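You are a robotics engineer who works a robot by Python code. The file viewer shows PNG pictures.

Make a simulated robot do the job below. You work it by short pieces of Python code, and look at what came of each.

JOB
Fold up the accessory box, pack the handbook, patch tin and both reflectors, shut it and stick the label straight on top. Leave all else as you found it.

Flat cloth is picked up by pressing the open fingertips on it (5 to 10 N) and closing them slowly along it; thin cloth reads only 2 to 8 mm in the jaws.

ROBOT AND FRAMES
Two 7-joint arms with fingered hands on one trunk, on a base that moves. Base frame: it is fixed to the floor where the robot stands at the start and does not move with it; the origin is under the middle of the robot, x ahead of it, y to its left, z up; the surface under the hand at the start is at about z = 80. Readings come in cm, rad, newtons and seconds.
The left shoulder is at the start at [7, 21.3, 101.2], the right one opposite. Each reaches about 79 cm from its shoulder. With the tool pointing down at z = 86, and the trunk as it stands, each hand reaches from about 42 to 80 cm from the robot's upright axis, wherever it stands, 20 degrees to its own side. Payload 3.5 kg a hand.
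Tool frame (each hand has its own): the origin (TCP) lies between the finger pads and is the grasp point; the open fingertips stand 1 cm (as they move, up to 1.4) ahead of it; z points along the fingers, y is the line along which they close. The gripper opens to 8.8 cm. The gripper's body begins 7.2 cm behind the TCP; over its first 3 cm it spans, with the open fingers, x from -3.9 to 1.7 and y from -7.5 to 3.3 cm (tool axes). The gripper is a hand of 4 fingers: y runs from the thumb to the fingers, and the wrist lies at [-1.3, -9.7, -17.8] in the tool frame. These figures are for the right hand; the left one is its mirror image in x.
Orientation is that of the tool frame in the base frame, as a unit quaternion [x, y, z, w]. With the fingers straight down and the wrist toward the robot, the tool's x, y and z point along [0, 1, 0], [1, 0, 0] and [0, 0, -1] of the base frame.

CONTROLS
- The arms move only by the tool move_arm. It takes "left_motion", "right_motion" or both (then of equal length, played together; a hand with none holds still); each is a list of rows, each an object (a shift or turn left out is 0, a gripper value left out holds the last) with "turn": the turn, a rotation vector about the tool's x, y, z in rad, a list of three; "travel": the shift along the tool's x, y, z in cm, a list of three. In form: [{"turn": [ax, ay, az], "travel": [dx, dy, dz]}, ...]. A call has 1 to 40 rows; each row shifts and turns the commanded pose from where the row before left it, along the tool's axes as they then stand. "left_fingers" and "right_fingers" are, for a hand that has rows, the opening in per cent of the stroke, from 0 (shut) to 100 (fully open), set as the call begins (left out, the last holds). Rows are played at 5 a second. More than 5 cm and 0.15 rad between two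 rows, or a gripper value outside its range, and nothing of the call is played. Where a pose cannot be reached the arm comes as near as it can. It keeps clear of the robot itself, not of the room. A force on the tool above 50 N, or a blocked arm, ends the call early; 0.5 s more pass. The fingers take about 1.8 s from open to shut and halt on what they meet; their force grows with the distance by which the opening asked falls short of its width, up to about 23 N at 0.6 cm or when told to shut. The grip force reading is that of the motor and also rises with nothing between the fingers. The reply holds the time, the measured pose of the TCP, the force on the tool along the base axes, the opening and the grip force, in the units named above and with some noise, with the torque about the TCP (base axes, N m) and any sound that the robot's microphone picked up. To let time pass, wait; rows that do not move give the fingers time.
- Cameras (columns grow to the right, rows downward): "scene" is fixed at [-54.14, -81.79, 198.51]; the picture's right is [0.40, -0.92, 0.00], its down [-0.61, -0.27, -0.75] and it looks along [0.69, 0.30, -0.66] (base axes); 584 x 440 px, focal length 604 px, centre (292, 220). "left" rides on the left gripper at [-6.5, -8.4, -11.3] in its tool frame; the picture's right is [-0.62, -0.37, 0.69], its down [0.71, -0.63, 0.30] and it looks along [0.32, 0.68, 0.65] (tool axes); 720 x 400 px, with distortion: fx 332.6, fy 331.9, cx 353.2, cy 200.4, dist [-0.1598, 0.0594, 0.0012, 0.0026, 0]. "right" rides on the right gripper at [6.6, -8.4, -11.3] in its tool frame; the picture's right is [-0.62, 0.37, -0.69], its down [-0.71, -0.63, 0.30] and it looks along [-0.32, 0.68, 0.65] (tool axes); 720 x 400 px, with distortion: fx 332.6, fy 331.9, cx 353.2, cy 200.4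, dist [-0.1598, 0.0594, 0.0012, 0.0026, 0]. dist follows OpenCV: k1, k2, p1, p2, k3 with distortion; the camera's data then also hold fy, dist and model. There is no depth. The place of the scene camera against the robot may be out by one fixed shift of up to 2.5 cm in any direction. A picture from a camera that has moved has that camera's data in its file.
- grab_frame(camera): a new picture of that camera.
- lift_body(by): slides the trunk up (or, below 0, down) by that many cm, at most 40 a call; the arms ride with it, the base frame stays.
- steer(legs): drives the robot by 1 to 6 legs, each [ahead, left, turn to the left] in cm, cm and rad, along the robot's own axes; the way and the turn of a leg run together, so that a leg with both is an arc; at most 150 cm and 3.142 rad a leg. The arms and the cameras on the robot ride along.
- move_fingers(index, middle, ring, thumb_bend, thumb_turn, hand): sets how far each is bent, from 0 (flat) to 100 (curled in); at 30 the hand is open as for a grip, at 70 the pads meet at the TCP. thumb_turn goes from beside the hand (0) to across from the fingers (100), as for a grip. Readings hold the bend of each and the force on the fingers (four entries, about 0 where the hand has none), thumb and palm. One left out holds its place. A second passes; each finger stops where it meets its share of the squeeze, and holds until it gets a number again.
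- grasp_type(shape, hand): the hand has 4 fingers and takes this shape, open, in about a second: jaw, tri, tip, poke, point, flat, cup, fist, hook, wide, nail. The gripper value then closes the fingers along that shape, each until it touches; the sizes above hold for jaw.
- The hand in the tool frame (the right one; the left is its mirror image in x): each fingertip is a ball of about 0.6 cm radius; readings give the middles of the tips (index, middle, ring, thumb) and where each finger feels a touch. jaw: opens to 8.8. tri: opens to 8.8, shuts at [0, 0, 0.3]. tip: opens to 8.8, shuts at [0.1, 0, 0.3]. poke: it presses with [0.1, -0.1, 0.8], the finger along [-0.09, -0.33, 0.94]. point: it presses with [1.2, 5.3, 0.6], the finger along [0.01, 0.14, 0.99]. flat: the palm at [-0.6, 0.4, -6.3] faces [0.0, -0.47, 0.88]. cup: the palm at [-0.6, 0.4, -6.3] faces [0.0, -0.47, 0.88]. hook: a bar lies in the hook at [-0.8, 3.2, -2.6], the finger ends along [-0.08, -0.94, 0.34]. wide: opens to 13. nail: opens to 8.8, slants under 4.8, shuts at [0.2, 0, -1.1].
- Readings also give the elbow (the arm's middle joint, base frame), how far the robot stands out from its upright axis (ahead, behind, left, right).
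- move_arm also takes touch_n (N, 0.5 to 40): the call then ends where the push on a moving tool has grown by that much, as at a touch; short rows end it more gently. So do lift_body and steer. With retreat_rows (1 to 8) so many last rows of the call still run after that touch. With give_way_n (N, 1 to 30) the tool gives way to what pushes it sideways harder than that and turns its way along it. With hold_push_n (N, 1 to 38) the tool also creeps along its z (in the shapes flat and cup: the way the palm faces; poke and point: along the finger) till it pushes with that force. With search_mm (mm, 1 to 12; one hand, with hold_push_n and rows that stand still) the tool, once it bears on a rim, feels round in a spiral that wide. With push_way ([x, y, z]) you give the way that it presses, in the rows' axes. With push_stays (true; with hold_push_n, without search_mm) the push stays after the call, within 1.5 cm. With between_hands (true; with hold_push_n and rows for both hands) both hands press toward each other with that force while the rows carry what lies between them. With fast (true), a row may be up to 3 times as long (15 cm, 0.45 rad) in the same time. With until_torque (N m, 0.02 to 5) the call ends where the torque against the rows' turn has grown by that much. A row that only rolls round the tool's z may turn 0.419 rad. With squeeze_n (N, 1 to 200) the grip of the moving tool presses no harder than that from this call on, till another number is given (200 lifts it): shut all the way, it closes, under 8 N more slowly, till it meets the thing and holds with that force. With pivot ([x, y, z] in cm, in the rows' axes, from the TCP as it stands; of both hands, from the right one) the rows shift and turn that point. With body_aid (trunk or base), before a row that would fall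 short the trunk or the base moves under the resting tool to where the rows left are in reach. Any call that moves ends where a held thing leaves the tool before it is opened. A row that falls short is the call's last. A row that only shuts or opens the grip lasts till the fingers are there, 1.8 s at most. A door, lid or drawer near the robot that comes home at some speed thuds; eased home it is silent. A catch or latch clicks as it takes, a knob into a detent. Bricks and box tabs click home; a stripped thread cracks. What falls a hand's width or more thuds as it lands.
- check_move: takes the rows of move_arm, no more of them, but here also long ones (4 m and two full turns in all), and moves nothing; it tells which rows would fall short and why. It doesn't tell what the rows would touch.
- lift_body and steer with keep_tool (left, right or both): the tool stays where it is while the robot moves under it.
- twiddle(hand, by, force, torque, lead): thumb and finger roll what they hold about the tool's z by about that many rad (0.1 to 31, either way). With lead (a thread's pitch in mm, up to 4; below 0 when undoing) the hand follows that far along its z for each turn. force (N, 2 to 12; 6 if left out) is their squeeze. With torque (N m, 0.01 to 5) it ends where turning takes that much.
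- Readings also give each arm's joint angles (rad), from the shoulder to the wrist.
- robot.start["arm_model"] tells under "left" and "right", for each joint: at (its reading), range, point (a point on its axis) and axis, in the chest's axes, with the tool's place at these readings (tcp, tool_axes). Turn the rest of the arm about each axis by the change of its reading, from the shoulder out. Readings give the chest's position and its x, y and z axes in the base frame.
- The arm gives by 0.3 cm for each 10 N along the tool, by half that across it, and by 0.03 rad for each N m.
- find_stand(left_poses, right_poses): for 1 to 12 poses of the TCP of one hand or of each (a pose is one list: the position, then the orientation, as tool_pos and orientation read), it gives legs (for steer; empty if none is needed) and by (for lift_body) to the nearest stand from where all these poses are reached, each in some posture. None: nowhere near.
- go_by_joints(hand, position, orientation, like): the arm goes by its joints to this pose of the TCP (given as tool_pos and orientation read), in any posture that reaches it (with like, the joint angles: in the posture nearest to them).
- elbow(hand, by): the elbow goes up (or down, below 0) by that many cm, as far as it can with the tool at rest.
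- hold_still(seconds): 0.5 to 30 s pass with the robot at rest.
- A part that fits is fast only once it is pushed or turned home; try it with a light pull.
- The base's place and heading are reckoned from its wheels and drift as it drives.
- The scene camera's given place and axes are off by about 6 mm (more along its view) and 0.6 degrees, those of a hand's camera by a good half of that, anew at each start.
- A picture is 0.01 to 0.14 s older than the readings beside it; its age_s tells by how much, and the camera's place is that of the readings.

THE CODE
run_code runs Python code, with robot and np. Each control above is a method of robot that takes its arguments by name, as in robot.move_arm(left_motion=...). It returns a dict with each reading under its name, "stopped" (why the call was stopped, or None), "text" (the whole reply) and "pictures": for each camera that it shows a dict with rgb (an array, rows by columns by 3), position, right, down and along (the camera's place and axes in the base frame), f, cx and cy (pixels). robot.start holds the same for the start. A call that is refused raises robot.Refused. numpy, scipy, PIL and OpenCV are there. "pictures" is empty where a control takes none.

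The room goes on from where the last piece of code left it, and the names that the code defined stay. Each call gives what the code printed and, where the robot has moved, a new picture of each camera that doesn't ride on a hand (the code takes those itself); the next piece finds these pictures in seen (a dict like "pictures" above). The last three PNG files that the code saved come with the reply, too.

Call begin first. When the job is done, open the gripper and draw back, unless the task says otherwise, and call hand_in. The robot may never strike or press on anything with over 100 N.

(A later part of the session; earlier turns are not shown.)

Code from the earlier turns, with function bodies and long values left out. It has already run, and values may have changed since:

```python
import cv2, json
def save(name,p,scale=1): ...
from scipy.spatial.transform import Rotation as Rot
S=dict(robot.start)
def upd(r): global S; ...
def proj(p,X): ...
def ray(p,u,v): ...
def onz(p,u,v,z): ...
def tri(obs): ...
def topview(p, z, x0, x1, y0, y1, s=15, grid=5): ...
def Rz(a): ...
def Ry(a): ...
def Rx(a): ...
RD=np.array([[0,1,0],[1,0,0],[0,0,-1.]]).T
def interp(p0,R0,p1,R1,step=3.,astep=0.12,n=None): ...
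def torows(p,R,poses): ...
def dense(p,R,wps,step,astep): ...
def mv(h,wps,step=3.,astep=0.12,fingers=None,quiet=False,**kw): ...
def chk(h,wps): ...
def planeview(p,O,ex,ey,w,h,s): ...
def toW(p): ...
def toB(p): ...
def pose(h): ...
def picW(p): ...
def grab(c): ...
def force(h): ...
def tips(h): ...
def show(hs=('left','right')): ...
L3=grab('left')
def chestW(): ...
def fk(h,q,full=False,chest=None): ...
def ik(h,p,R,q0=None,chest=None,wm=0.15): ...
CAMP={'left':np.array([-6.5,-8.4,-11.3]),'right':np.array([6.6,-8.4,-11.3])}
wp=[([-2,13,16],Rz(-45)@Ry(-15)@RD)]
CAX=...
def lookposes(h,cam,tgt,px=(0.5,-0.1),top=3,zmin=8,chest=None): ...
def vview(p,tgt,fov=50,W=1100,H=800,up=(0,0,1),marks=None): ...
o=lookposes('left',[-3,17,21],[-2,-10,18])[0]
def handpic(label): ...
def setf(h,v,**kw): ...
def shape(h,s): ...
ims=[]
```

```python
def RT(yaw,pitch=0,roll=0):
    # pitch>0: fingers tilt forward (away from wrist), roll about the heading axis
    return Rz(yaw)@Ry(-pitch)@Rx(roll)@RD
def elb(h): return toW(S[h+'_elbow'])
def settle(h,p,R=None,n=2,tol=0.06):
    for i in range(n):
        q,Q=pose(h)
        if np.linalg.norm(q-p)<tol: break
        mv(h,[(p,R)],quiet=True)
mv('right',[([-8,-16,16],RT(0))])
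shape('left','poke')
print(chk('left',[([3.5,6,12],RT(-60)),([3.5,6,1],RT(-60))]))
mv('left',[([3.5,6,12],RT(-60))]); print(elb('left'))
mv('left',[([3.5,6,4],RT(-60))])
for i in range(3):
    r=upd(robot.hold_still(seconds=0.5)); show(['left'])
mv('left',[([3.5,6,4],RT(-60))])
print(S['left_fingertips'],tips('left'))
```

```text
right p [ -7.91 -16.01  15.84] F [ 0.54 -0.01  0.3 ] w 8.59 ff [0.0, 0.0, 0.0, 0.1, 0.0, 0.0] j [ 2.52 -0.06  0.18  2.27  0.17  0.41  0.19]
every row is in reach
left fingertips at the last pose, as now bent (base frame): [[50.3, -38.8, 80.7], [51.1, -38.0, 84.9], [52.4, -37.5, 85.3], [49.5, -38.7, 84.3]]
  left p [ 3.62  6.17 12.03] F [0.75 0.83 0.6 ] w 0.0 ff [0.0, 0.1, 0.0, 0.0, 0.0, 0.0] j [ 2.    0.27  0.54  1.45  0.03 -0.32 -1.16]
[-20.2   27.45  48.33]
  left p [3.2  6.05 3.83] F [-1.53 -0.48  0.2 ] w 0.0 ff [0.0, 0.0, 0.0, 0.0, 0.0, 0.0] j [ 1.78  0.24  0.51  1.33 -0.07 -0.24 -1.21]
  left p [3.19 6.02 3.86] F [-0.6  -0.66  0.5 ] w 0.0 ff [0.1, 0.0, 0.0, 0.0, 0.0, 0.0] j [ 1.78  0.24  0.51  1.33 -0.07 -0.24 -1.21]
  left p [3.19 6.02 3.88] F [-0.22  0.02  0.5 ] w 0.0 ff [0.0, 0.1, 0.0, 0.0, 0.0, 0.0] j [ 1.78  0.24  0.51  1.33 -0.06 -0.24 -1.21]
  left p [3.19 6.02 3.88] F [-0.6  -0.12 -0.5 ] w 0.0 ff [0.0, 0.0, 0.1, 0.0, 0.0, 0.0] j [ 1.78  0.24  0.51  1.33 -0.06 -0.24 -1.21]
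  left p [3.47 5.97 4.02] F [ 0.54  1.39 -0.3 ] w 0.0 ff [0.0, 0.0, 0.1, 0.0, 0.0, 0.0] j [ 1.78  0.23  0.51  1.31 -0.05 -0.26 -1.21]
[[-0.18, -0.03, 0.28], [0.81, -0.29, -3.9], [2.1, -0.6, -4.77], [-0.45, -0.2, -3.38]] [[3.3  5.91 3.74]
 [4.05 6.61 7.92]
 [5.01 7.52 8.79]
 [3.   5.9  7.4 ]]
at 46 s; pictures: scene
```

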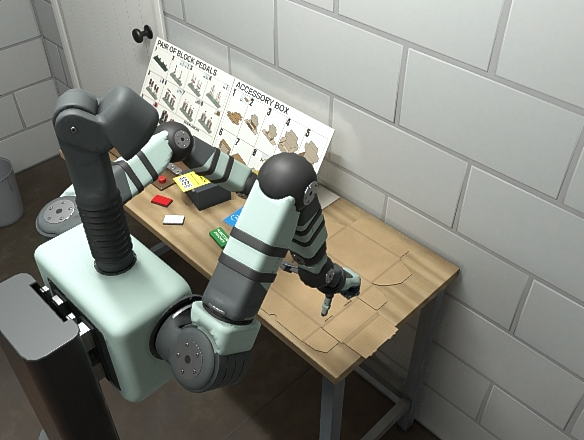

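```python
def rel(h,d,step=0.5,**kw):
    p,R=pose(h); return mv(h,[(p+np.array(d,float),R)],step=step,**kw)
def still(t=0.5):
    return upd(robot.hold_still(seconds=t))
rel('left',[0,0,-2.2],step=1)
r=rel('left',[0,0,-1.6],step=0.15,touch_n=2.5)
r=still(); show(['left']); print(tips('left')[0]); print(r['text'])
```

```text
left p [3.66 6.01 1.96] F [ 0.52  0.31 -1.2 ] w 0.0 ff [0.1, 0.0, 0.0, 0.0, 0.0, 0.0] j [ 1.73  0.21  0.5   1.26 -0.07 -0.25 -1.22]
STOP stopped in row 8 (left hand): the force on the tool changed by as much as was asked; the commanded pose now lies on the row's line, as far along as the tool got
  left p [3.51 6.03 1.13] F [0.45 0.5  0.6 ] w 0.0 ff [0.3, 0.0, 0.1, 0.1, 0.0, 0.0] j [ 1.71  0.21  0.5   1.24 -0.08 -0.25 -1.22]
  left p [3.5  6.06 1.29] F [-0.01  0.32  0.  ] w 0.0 ff [0.1, 0.0, 0.1, 0.0, 0.1, 0.0] j [ 1.71  0.21  0.5   1.25 -0.08 -0.24 -1.22]
[3.33 5.99 1.01]
time_s: 49.7
left_tool_pos: [50.44, -38.6, 81.29]
left_orientation: [0.997, 0.078, -0.001, -0.003]
left_contact_force: [0.1, 0.3, 0.0]
left_mean force: [0.16, 0.12, 0.04]
left_ft_torque: [0.0, 0.01, -0.03]
left_width: 0.0
left_finger_force: 0.0
left_shape: poke
left_bend: [71.0, 93.0, 95.0, 100.0, 100.0]
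left_finger forces: [0.1, 0.0, 0.1, 0.0, 0.1, 0.0]
left_fingertips: [[-0.18, -0.03, 0.28], [0.81, -0.29, -3.9], [2.1, -0.6, -4.77], [-0.45, -0.2, -3.38]]
left_joint angles: [1.709, 0.209, 0.499, 1.251, -0.08, -0.244, -1.22]
left_elbow: [37.26, -12.59, 120.45]
right_tool_pos: [31.76, -55.21, 95.98]
right_orientation: [0.825, 0.565, 0.004, 0.0]
right_contact_force: [-0.1, 0.1, -0.1]
right_mean force: [0.23, -0.04, -0.35]
right_ft_torque: [-0.03, -0.03, 0.0]
right_width: 8.59
right_finger_force: 0.1
right_shape: tip
right_bend: [30.0, 93.0, 95.0, 24.0, 99.0]
right_finger forces: [0.0, 0.1, 0.1, 0.0, 0.1, 0.0]
right_fingertips: [[0.05, 4.91, 0.21], [-0.84, -0.33, -3.89], [-2.11, -0.66, -4.62], [0.03, -5.07, 0.15]]
right_joint angles: [2.525, -0.056, 0.182, 2.278, 0.171, 0.394, 0.183]
right_elbow: [11.76, -51.36, 141.28]
trunk travel left (down, up): [-75.3, 8.7]
robot x, y, heading: [-6.01, -23.94, -0.361]
stands out: [62.5, 26.5, 33.2, 26.9]
chest position: [-5.59, -24.38, 118.82]
chest axes: [[0.9351, -0.3544, -0.0036], [0.3544, 0.9351, -0.0002], [0.0034, -0.0011, 1.0]]
at 50 s; pictures: scene
```

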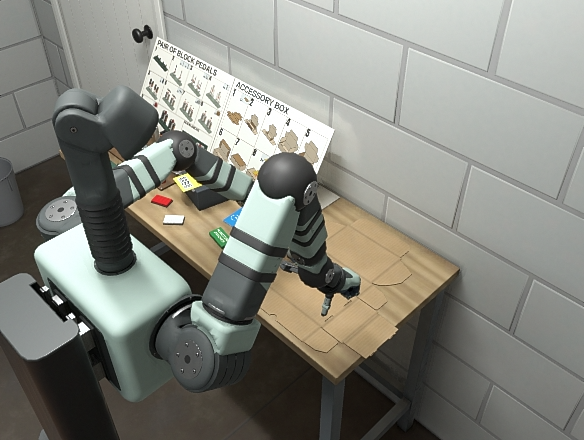

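```python
def press(h,n=8,rows=8,stays=True,way=(0,0,-1)):
    p,R=pose(h); w=[float(a) for a in R.T@np.array(way,float)]
    r=upd(robot.move_arm(**{h+'_motion':[{'travel':[0,0,0]}]*rows},hold_push_n=n,push_way=w,push_stays=stays))
    if r['stopped']: print('STOP',r['stopped'])
    show([h]); return r
def fing(h,**kw):
    r=upd(robot.move_fingers(hand=h,**kw)); 
    if r['stopped']: print('STOP',r['stopped'])
    return r
r=press('left',8); print(tips('left')[0],S['left_fingertips'])
shape('right','nail'); setf('right',30); print(S['right_fingertips'],S['right_bend'])
fing('right',index=0,middle=0,ring=0); print(S['right_fingertips'],S['right_bend'])
print(chk('right',[([-12.5,-7,4],RT(0)),([-12.5,-7,0],RT(0)),([-2,-7,3],RT(0))]))
mv('right',[([-12.2,-7,4],RT(0))]); show(); print(tips('right'))
p=grab('right'); save('a.png',p,2)
```

```text
left p [3.62 5.98 1.07] F [-0.02  1.17  8.6 ] w 0.0 ff [9.1, 0.0, 0.1, 0.0, 0.0, 0.1] j [ 1.7   0.21  0.5   1.24 -0.09 -0.25 -1.22]
[3.33 6.04 0.9 ] [[-0.22, -0.19, 0.17], [0.81, -0.29, -3.9], [2.1, -0.6, -4.77], [-0.45, -0.2, -3.38]]
[[0.22, 1.87, -0.96], [-0.69, -0.33, -4.04], [-2.1, -0.6, -4.68], [0.22, -2.01, -1.12]] [69.0, 93.0, 95.0, 50.0, 100.0]
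[[0.73, 4.08, -0.32], [-0.83, 0.87, -1.7], [-2.2, 0.24, -2.56], [0.22, -2.01, -1.12]] [41.0, 77.0, 80.0, 44.0, 100.0]
every row is in reach
right fingertips at the last pose, as now bent (base frame): [[44.6, -49.6, 83.3], [41.0, -49.8, 84.7], [39.9, -50.9, 85.5], [38.7, -47.8, 84.1]]
  right p [-12.24  -6.83   3.86] F [ 0.7 -0.7  0.5] w 8.51 ff [0.1, 0.0, 0.0, 0.1, 0.0, 0.0] j [ 2.01 -0.19  0.56  2.12  0.76  0.64  0.58]
  left p [3.57 6.01 0.75] F [-0.23 -1.91  7.4 ] w 0.0 ff [7.3, 0.0, 0.0, 0.0, 0.0, 0.0] j [ 1.69  0.2   0.5   1.23 -0.09 -0.25 -1.22]
  right p [-12.24  -6.83   3.86] F [ 0.7 -0.7  0.5] w 8.51 ff [0.1, 0.0, 0.0, 0.1, 0.0, 0.0] j [ 2.01 -0.19  0.56  2.12  0.76  0.64  0.58]
[[ -4.38  -5.85   5.78]
 [ -6.27  -7.74   4.46]
 [ -7.03  -9.34   4.92]
 [-14.25  -6.61   4.97]]
at 58 s; pictures: scene, a.png
```

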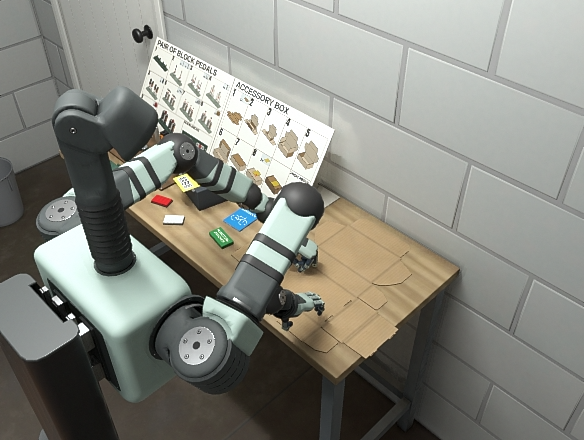

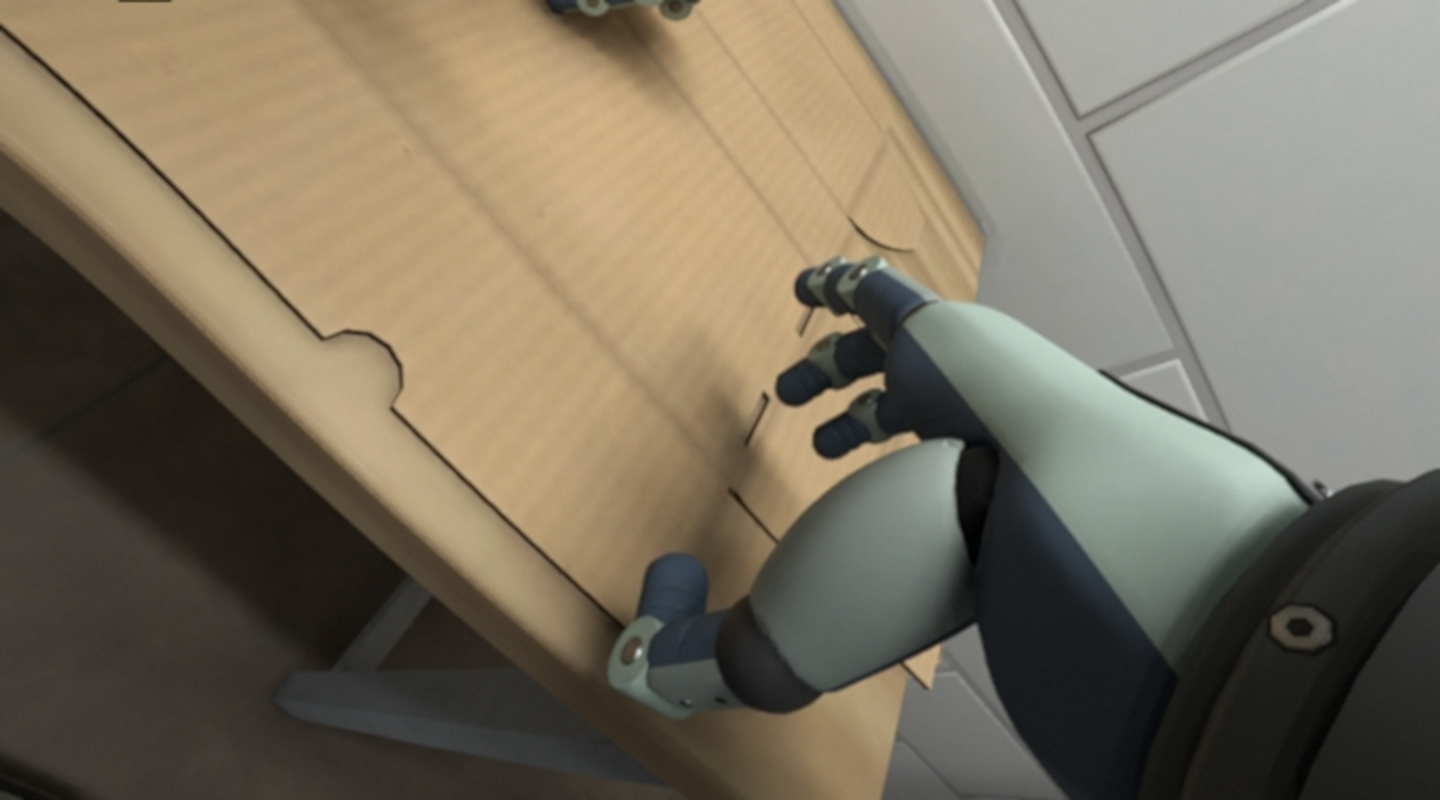

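```python
fing('right',index=0,middle=0,ring=0); print(S['right_fingertips'],S['right_bend'])
p=grab('right'); 
print(onz(p,322/2,338/2,0.1), onz(p,393/2,408/2,0.1), onz(p,600/2,603/2,0.1))
mv('right',[([-12.2,-7,1.2],RT(0))],step=1)
r=rel('right',[0,0,-1.6],step=0.12,touch_n=2); print(tips('right')[3])
r=press('right',3,rows=5,stays=False); print(tips('right')[3]); show()
p=grab('right'); save('a.png',p,2)
```

```text
[[0.97, 8.1, -2.12], [-0.84, 7.88, -0.82], [-2.63, 6.95, -1.17], [0.22, -2.01, -1.12]] [0.0, 9.0, 14.0, 44.0, 100.0]
[-13.26   1.53   0.1 ] [-13.26  -0.71   0.1 ] [-13.3   -7.97   0.1 ]
  right p [-12.41  -7.18   1.46] F [ 0.04 -0.95  1.  ] w 8.72 ff [0.0, 0.0, 0.0, 0.0, 0.1, 0.0] j [ 1.93 -0.21  0.51  2.07  0.74  0.67  0.56]
  right p [-12.08  -7.32  -0.23] F [-0.22  0.56  0.1 ] w 8.72 ff [0.0, 0.0, 0.0, 0.0, 0.1, 0.1] j [ 1.85 -0.16  0.53  2.02  0.77  0.71  0.51]
[-14.09  -7.09   0.9 ]
  right p [-12.12  -7.21  -0.46] F [-0.51 -0.62  3.3 ] w 8.66 ff [0.0, 0.1, 0.0, 0.1, 2.2, 0.0] j [ 1.84 -0.16  0.53  2.01  0.77  0.71  0.5 ]
[-14.11  -7.14   0.75]
  left p [3.72 5.9  0.93] F [ 2.48 -1.72  7.7 ] w 0.0 ff [7.9, 0.0, 0.0, 0.0, 0.0, 0.0] j [ 1.7   0.2   0.5   1.23 -0.09 -0.25 -1.22]
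  right p [-12.12  -7.21  -0.46] F [-0.51 -0.62  3.3 ] w 8.66 ff [0.0, 0.1, 0.0, 0.1, 2.2, 0.0] j [ 1.84 -0.16  0.53  2.01  0.77  0.71  0.5 ]
at 65 s; pictures: scene, a.png
```

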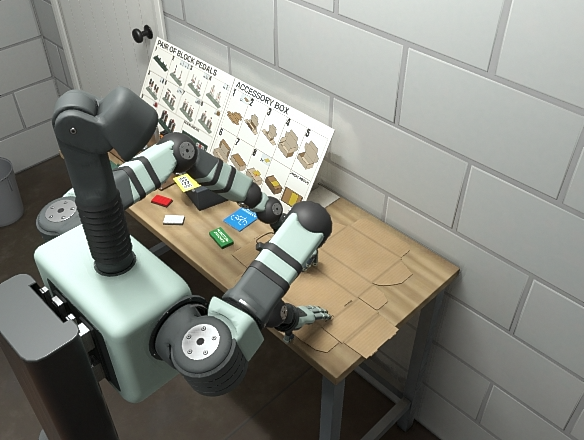

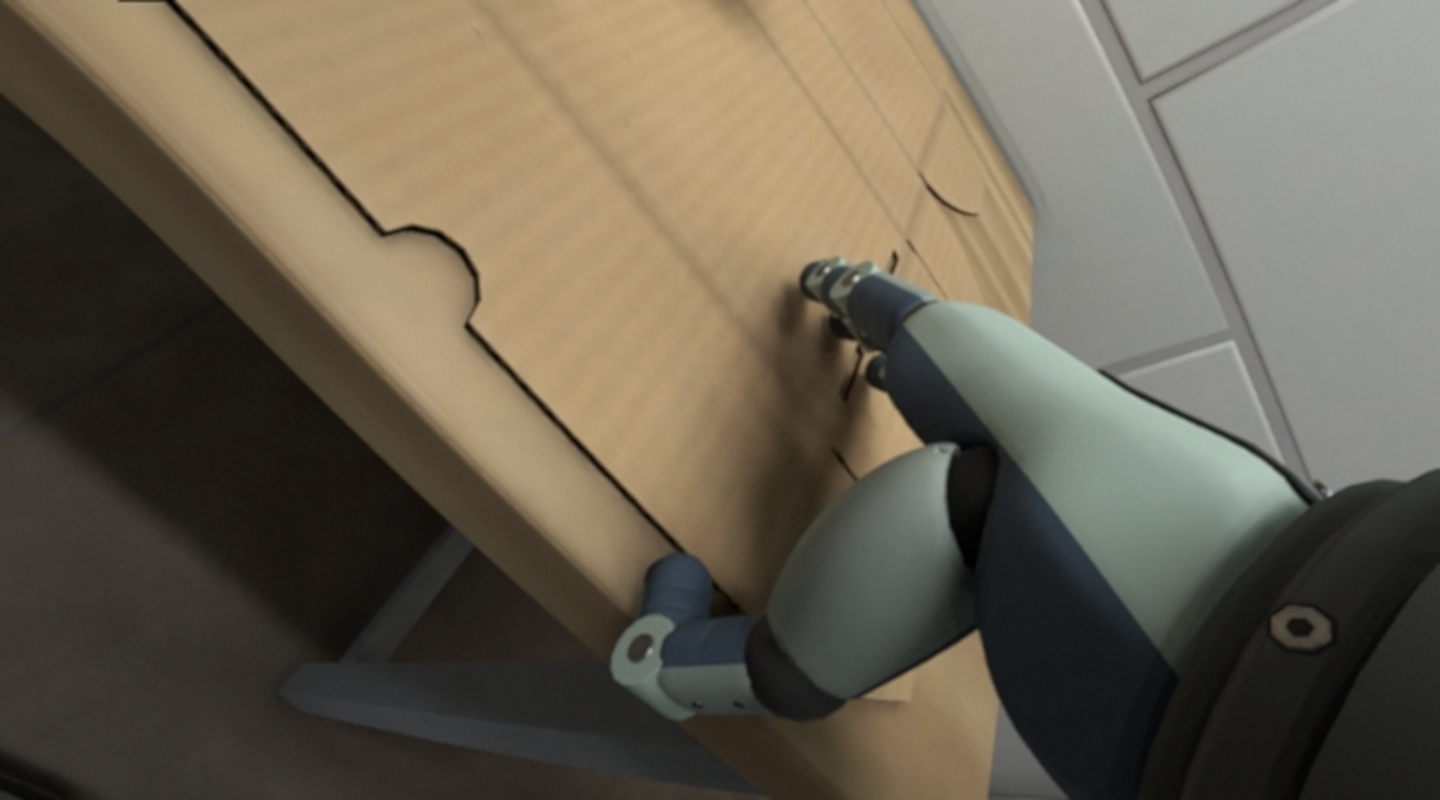

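```python
print(tips('right'))
for i in range(4):
    r=rel('right',[0.25,0,0],step=0.125,quiet=True); 
    print(tips('right')[3],force('right'),S['right_finger forces'],force('left'))
print(r['text'][:1500])
p=grab('right'); save('a.png',p,2)
```

```text
[[ -4.01  -6.24   1.63]
 [ -3.18  -8.04   1.03]
 [ -3.93  -9.9    1.56]
 [-14.11  -7.14   0.75]]
[-13.99  -7.17   0.6 ] [-1.45 -0.13  4.7 ] [0.0, 0.1, 0.0, 0.1, 4.5, 0.0] [ 1.63 -1.73  6.8 ]
[-13.96  -7.09   0.54] [-1.42 -0.76  4.2 ] [0.0, 0.1, 0.1, 0.0, 4.7, 0.0] [ 1.54 -1.77  8.3 ]
[-13.82  -7.09   0.55] [-2.68  0.58  1.7 ] [0.1, 0.1, 0.0, 0.1, 3.4, 0.0] [ 1.69 -2.46  7.3 ]
[-13.6   -7.1    0.64] [-4.14  0.45  2.2 ] [0.1, 0.0, 0.0, 0.0, 4.5, 0.0] [ 2.06 -1.46  8.  ]
time_s: 68.2
left_tool_pos: [50.58, -38.78, 80.95]
left_orientation: [0.997, 0.079, 0.001, 0.0]
left_contact_force: [1.4, -2.1, 8.0]
left_still pressing with: 8
left_ft_torque: [0.01, 0.03, 0.0]
left_width: 0.0
left_finger_force: 0.0
left_shape: poke
left_bend: [73.0, 93.0, 95.0, 100.0, 100.0]
left_finger forces: [7.8, 0.1, 0.1, 0.1, 0.0, 0.0]
left_fingertips: [[-0.32, -0.56, 0.01], [0.81, -0.29, -3.9], [2.1, -0.6, -4.77], [-0.52, -0.33, -3.53]]
left_touch: [[-0.48, -0.4, 0.61], -, -, -]
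left_joint angles: [1.696, 0.204, 0.499, 1.232, -0.091, -0.248, -1.218]
left_elbow: [37.36, -12.66, 119.93]
right_tool_pos: [31.73, -45.64, 79.53]
right_orientation: [0.824, 0.566, -0.003, -0.002]
right_contact_force: [-3.7, 1.9, 2.2]
right_ft_torque: [0.0, 0.03, -0.02]
right_width: 8.92
right_finger_force: 2.8
right_shape: fingers
right_bend: [0.0, 0.0, 0.0, 43.0, 100.0]
right_finger forces: [0.1, 0.0, 0.0, 0.0, 4.5, 0.0]
right_fingertips: [[0.97, 8.1, -2.12], [-0.83, 8.93, -1.52], [-2.69, 8.18, -2.05], [0.12, -2.16, -1.1]]
right_touch: [-, -, -, [0.06, -1.72, -0.62]]
right_joint angles: [1.85, -0.154, 0.522, 1.99, 0.737, 0.691, 0.466]
right_elbow: [21.75, -51.06, 124.52]
right joints allow a turn about the tool's z of: [1.745, -3.665]
trunk travel left (down, up): [-75.3, 8.7]
robot x, y, heading: [-6.01, -23.93, -0.361]
stands out: [62.7, 26.5, 33.0, 27.3]
chest position: [-5.79, -24.19, 118.72]
chest axes: [[0.9351, -0.3544, -0.0022], [0.3544, 0.9351, 0.0], [0.0021, -0.0008, 1.0]]
at 68 s; pictures: scene, a.png
```

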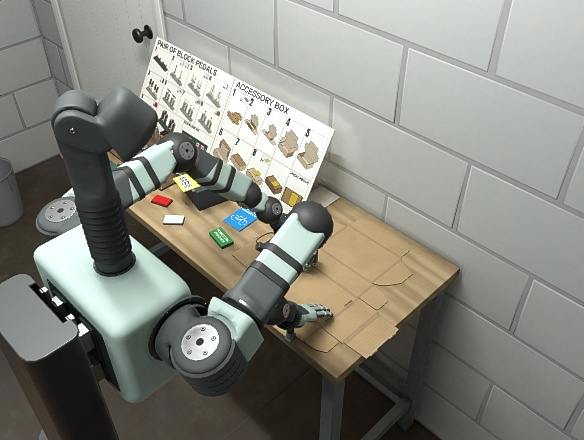

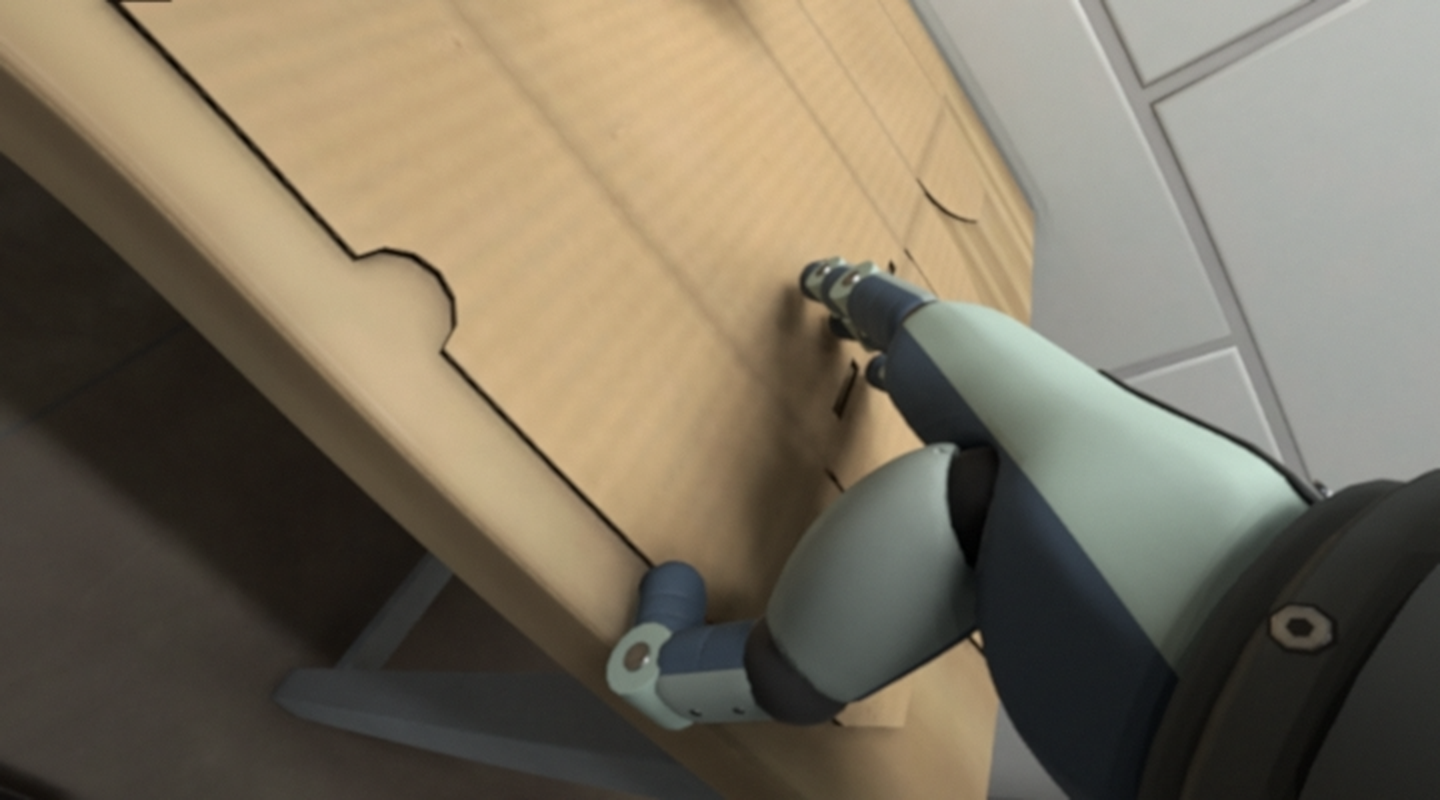

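```python
for i in range(4):
    r=rel('right',[0.06,0,0.25],step=0.125,quiet=True); 
    print(tips('right')[3],force('right'),S['right_finger forces'],S.get('right_touch'),S['right_fingertips'][3])
p=grab('right'); save('a.png',p,2)
```

```text
[-13.51  -7.13   0.58] [-4.01  0.39  2.4 ] [0.1, 0.0, 0.0, 0.0, 4.2, 0.0] [None, None, None, [0.11, -1.81, -0.67]] [0.12, -2.16, -1.1]
[-13.4   -7.18   0.84] [-1.79 -0.36  0.1 ] [0.1, 0.1, 0.0, 0.0, 1.9, 0.0] [None, None, None, [-0.24, -1.76, -0.43]] [0.12, -2.16, -1.1]
[-13.29  -7.07   1.05] [-2.33 -0.9  -0.4 ] [0.0, 0.1, 0.1, 0.1, 1.9, 0.0] [None, None, None, [-0.26, -1.84, -0.4]] [0.12, -2.16, -1.1]
[-13.02  -6.98   1.54] [-0.35  0.08  1.6 ] [0.0, 0.1, 0.0, 0.1, 0.1, 0.1] [None, None, None, [-0.26, -1.84, -0.4]] [0.23, -1.96, -1.12]
at 72 s; pictures: scene, a.png
```

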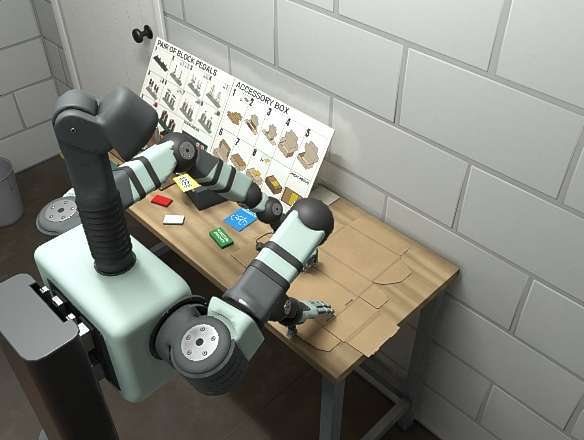

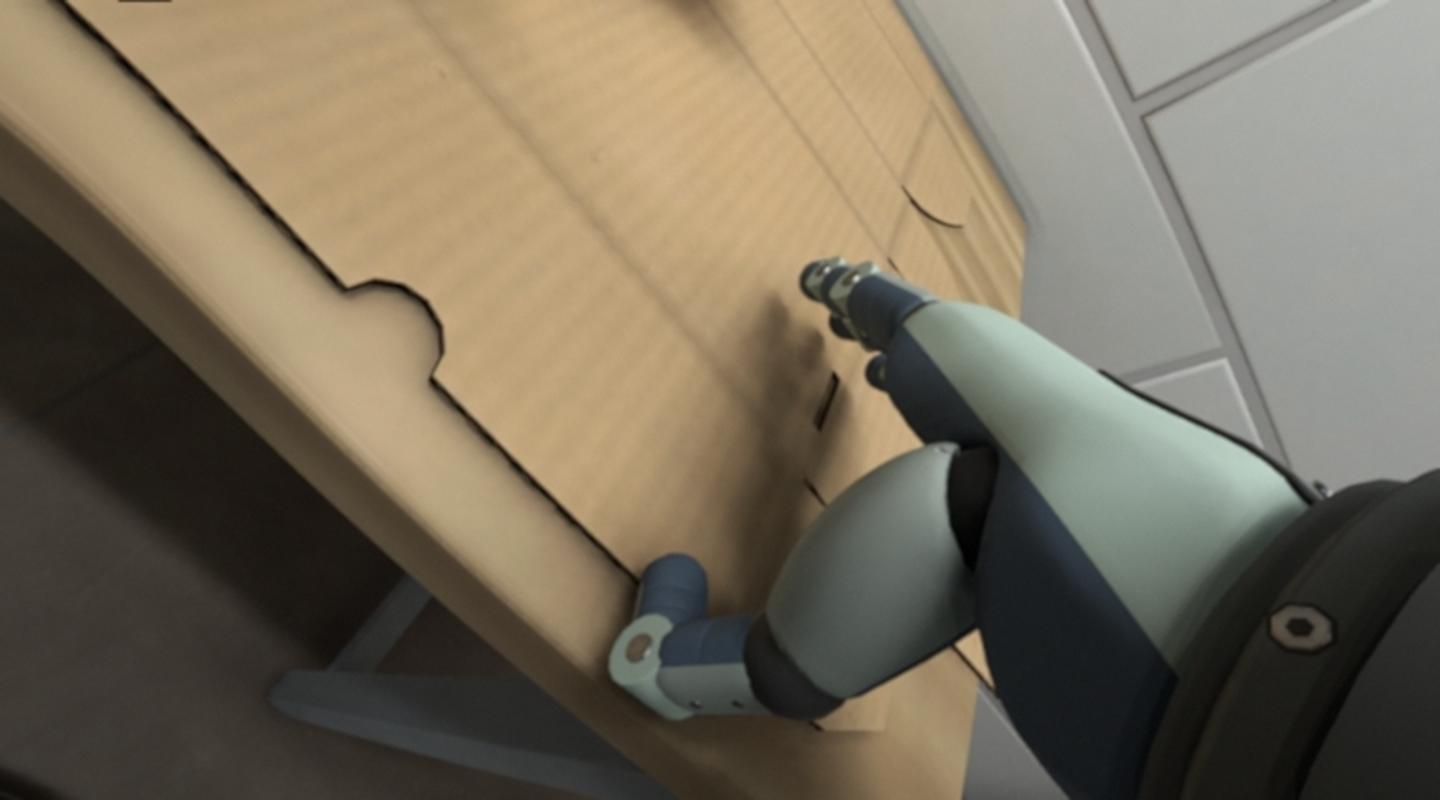

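```python
BX,BY,HW=6.72,10.85,6.43
box=dict(c=np.array([-0.1,0.4,0.15]),yaw=-0.3,F=0,B=0,FL=0,FR=0,BL=0,BR=0,L=0,L2=0,L3=0,R=0,R2=0,R3=0,lid=0,T=0,DL=0,DR=0)
def Hm(R=np.eye(3),t=(0,0,0)):
    M=np.eye(4);M[:3,:3]=R;M[:3,3]=t;return M
def child(M,t,dirdeg,ang):
    # child frame: x outward from crease, y along the crease, z = inside normal
    return M@Hm(Rz(dirdeg)@Ry(-ang),t)
def frames(b):
    f={'base':Hm(Rz(b['yaw']),b['c'])}
    f['F']=child(f['base'],(-BX,0,0),180,b['F']); f['B']=child(f['base'],(BX,0,0),0,b['B'])
    f['FL']=child(f['F'],(0,-10.55,0),-90,b['FL']); f['FR']=child(f['F'],(0,10.55,0),90,b['FR'])
    f['BL']=child(f['B'],(0,10.55,0),90,b['BL']); f['BR']=child(f['B'],(0,-10.55,0),-90,b['BR'])
    for s,sg in(('L',1),('R',-1)):
        f[s]=child(f['base'],(0,sg*BY,0),90*sg,b[s]); f[s+'2']=child(f[s],(6.4,0,0),0,b[s+'2']); f[s+'3']=child(f[s+'2'],(0.8,0,0),0,b[s+'3'])
    f['lid']=child(f['B'],(HW,0,0),0,b['lid']); f['T']=child(f['lid'],(12.95,0,0),0,b['T'])
    f['DL']=child(f['lid'],(0,9.75,0),90,b['DL']); f['DR']=child(f['lid'],(0,-9.75,0),-90,b['DR'])
    return f
def rect(l,w): return [(0,-w),(l,-w),(l,w),(0,w)]
ear=[(0,0.2),(6.25,0.2),(6.25,4.6),(3.9,5.95),(0,6.2)]
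dust=[(0,0.2),(1.3,0.45),(2.6,1.5),(4.2,3.4),(5.55,5.6),(5.55,10.2),(0,12.3)]
neg=lambda P:[(a,-b) for a,b in P]
inner=[(0,-6.45),(6.2,-6.15),(6.2,-4.8),(6.5,-4.7),(6.5,-2.3),(6.2,-2.2),(6.2,2.2),(6.5,2.3),(6.5,4.7),(6.2,4.8),(6.2,6.15),(0,6.45)]
POLY={'base':[(-BX,-BY),(BX,-BY),(BX,BY),(-BX,BY)],'F':[(0,-10.55),(HW,-10.55),(HW,-1.1),(5.45,-0.5),(5.45,0.5),(HW,1.1),(HW,10.55),(0,10.55)],'B':rect(HW,10.55),
 'FL':ear,'FR':neg(ear),'BL':neg(ear),'BR':ear,'L':rect(6.4,6.75),'R':rect(6.4,6.75),'L2':rect(.8,6.5),'R2':rect(.8,6.5),'L3':inner,'R3':inner,
 'lid':rect(12.95,9.75),'T':[(0,-9.25),(4,-9.25),(5.3,-8.7),(5.9,-7.3),(5.9,7.3),(5.3,8.7),(4,9.25),(0,9.25)],'DL':neg(dust),'DR':dust}
def pt(name,a,b_=0,c=0,b=None):
    return (frames(box if b is None else b)[name]@[a,b_,c,1])[:3]
def overlay(p,b=None,scale=2,names=None,dz=0.1):
    b=box if b is None else b
    im=cv2.resize(p['rgb'],None,fx=scale,fy=scale,interpolation=cv2.INTER_CUBIC) if scale!=1 else p['rgb'].copy()
    f=frames(b)
    for k,Pl in POLY.items():
        if names and k not in names: continue
        Q=np.array([(f[k]@[x,y,dz,1])[:3] for x,y in Pl+[Pl[0]]])
        for i in range(len(Q)-1):
            n=max(2,int(np.linalg.norm(Q[i+1]-Q[i])*2.5))
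            for u,v in proj(p,np.linspace(Q[i],Q[i+1],n)):
                if abs(u)<3000 and abs(v)<3000: cv2.circle(im,(int(round((u+.5)*scale-.5)),int(round((v+.5)*scale-.5))),1,(0,0,255),-1)
    return im
save('a.png',overlay(L3))
mv('right',[([-13,-9,10],RT(0))])
save('b.png',overlay(grab('right'))); save('c.png',overlay(grab('left')))
```

```text
right p [-12.74  -8.97  10.06] F [-0.56 -0.22  0.3 ] w 8.68 ff [0.0, 0.0, 0.0, 0.1, 0.0, 0.0] j [ 2.21 -0.05  0.64  2.29  0.8   0.57  0.55]
at 73 s; pictures: scene, a.png, b.png, c.png
```

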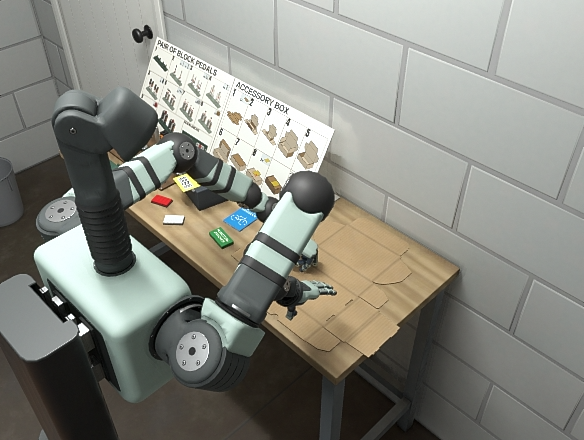

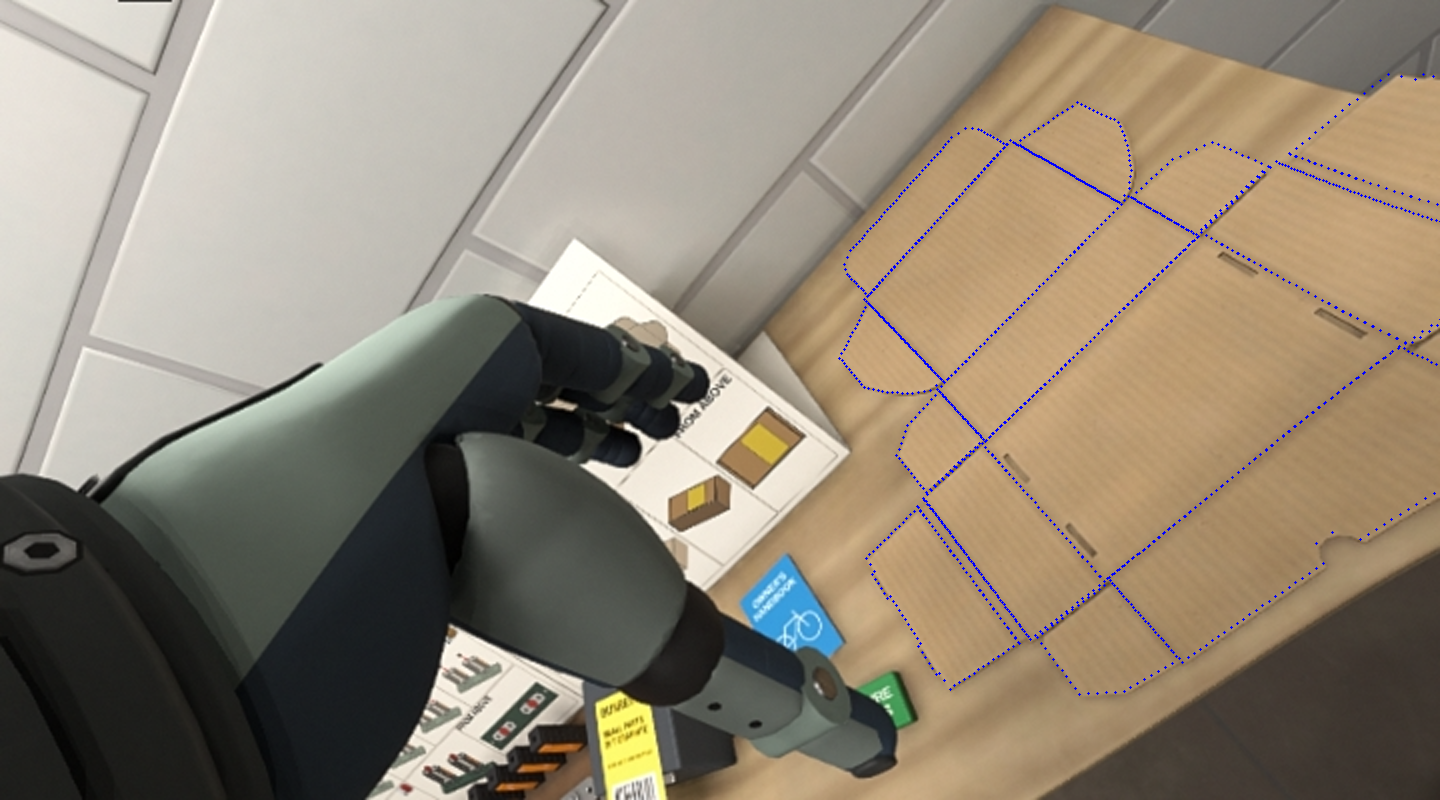

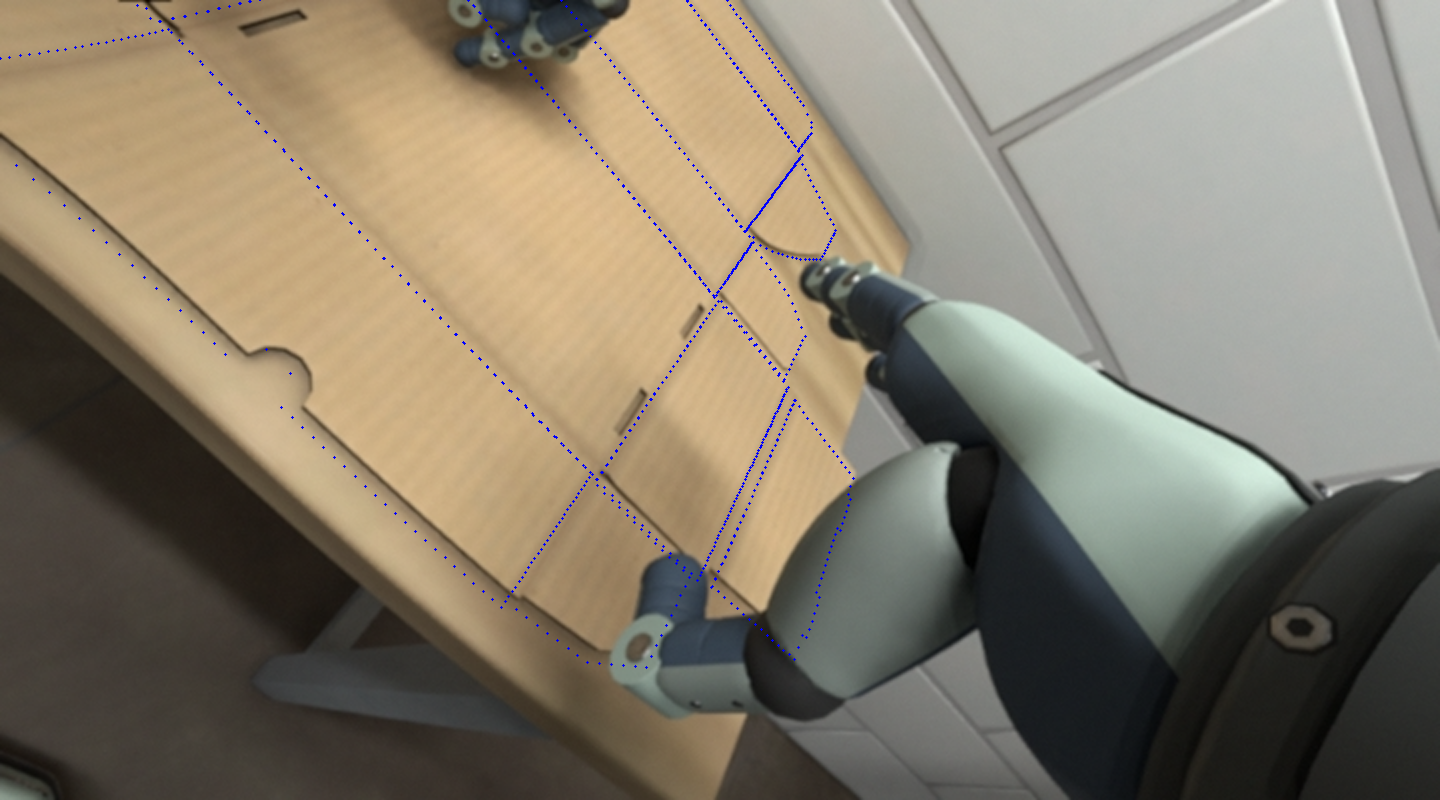

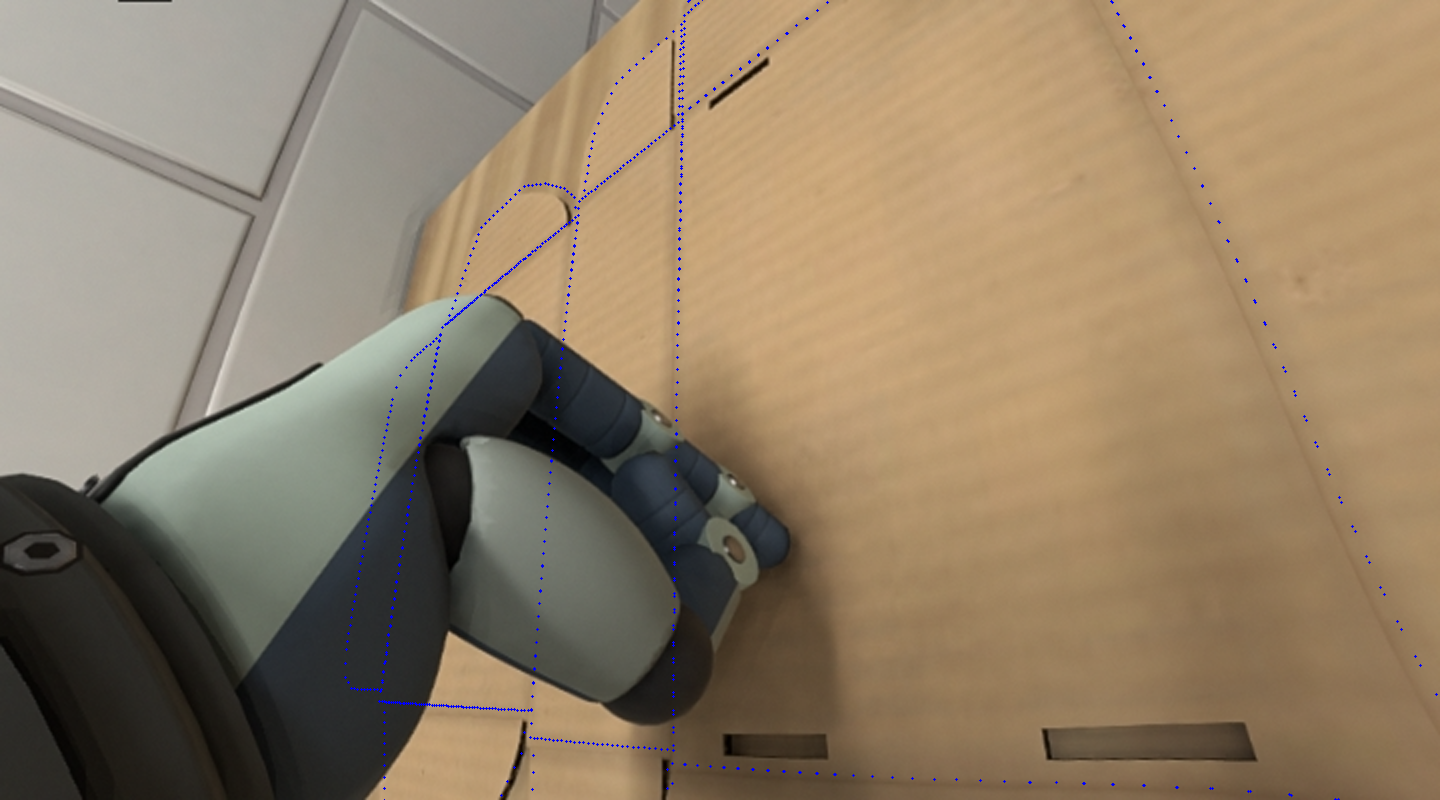

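```python
press('left',5,rows=4,stays=False)
def drag(h,d,n=5,step=0.5):
    p,R=pose(h); w=[float(a) for a in R.T@np.array([0,0,-1.])]
    return mv(h,[(p+np.array(d,float),R)],step=step,hold_push_n=n,push_way=w)
r=drag('left',[-5,0,0]); print(tips('left')[0],S['left_fingertips'][0])
box['c']=np.array([-4.8,0.4,0.15])
save('b.png',overlay(grab('right'))); save('c.png',overlay(grab('left')))
```

```text
left p [3.73 5.96 1.05] F [ 1.69 -0.21  5.7 ] w 0.0 ff [5.3, 0.0, 0.1, 0.1, 0.1, 0.1] j [ 1.7   0.21  0.5   1.24 -0.09 -0.24 -1.22]
  left p [-1.39  6.    1.08] F [ 3.43 -0.29  5.  ] w 0.0 ff [4.8, 0.1, 0.0, 0.0, 0.0, 0.0] j [ 1.79  0.26  0.47  1.52 -0.1  -0.07 -1.24]
[-1.69  5.99  0.86] [-0.26, -0.14, 0.22]
at 77 s; pictures: scene, b.png, c.png
```

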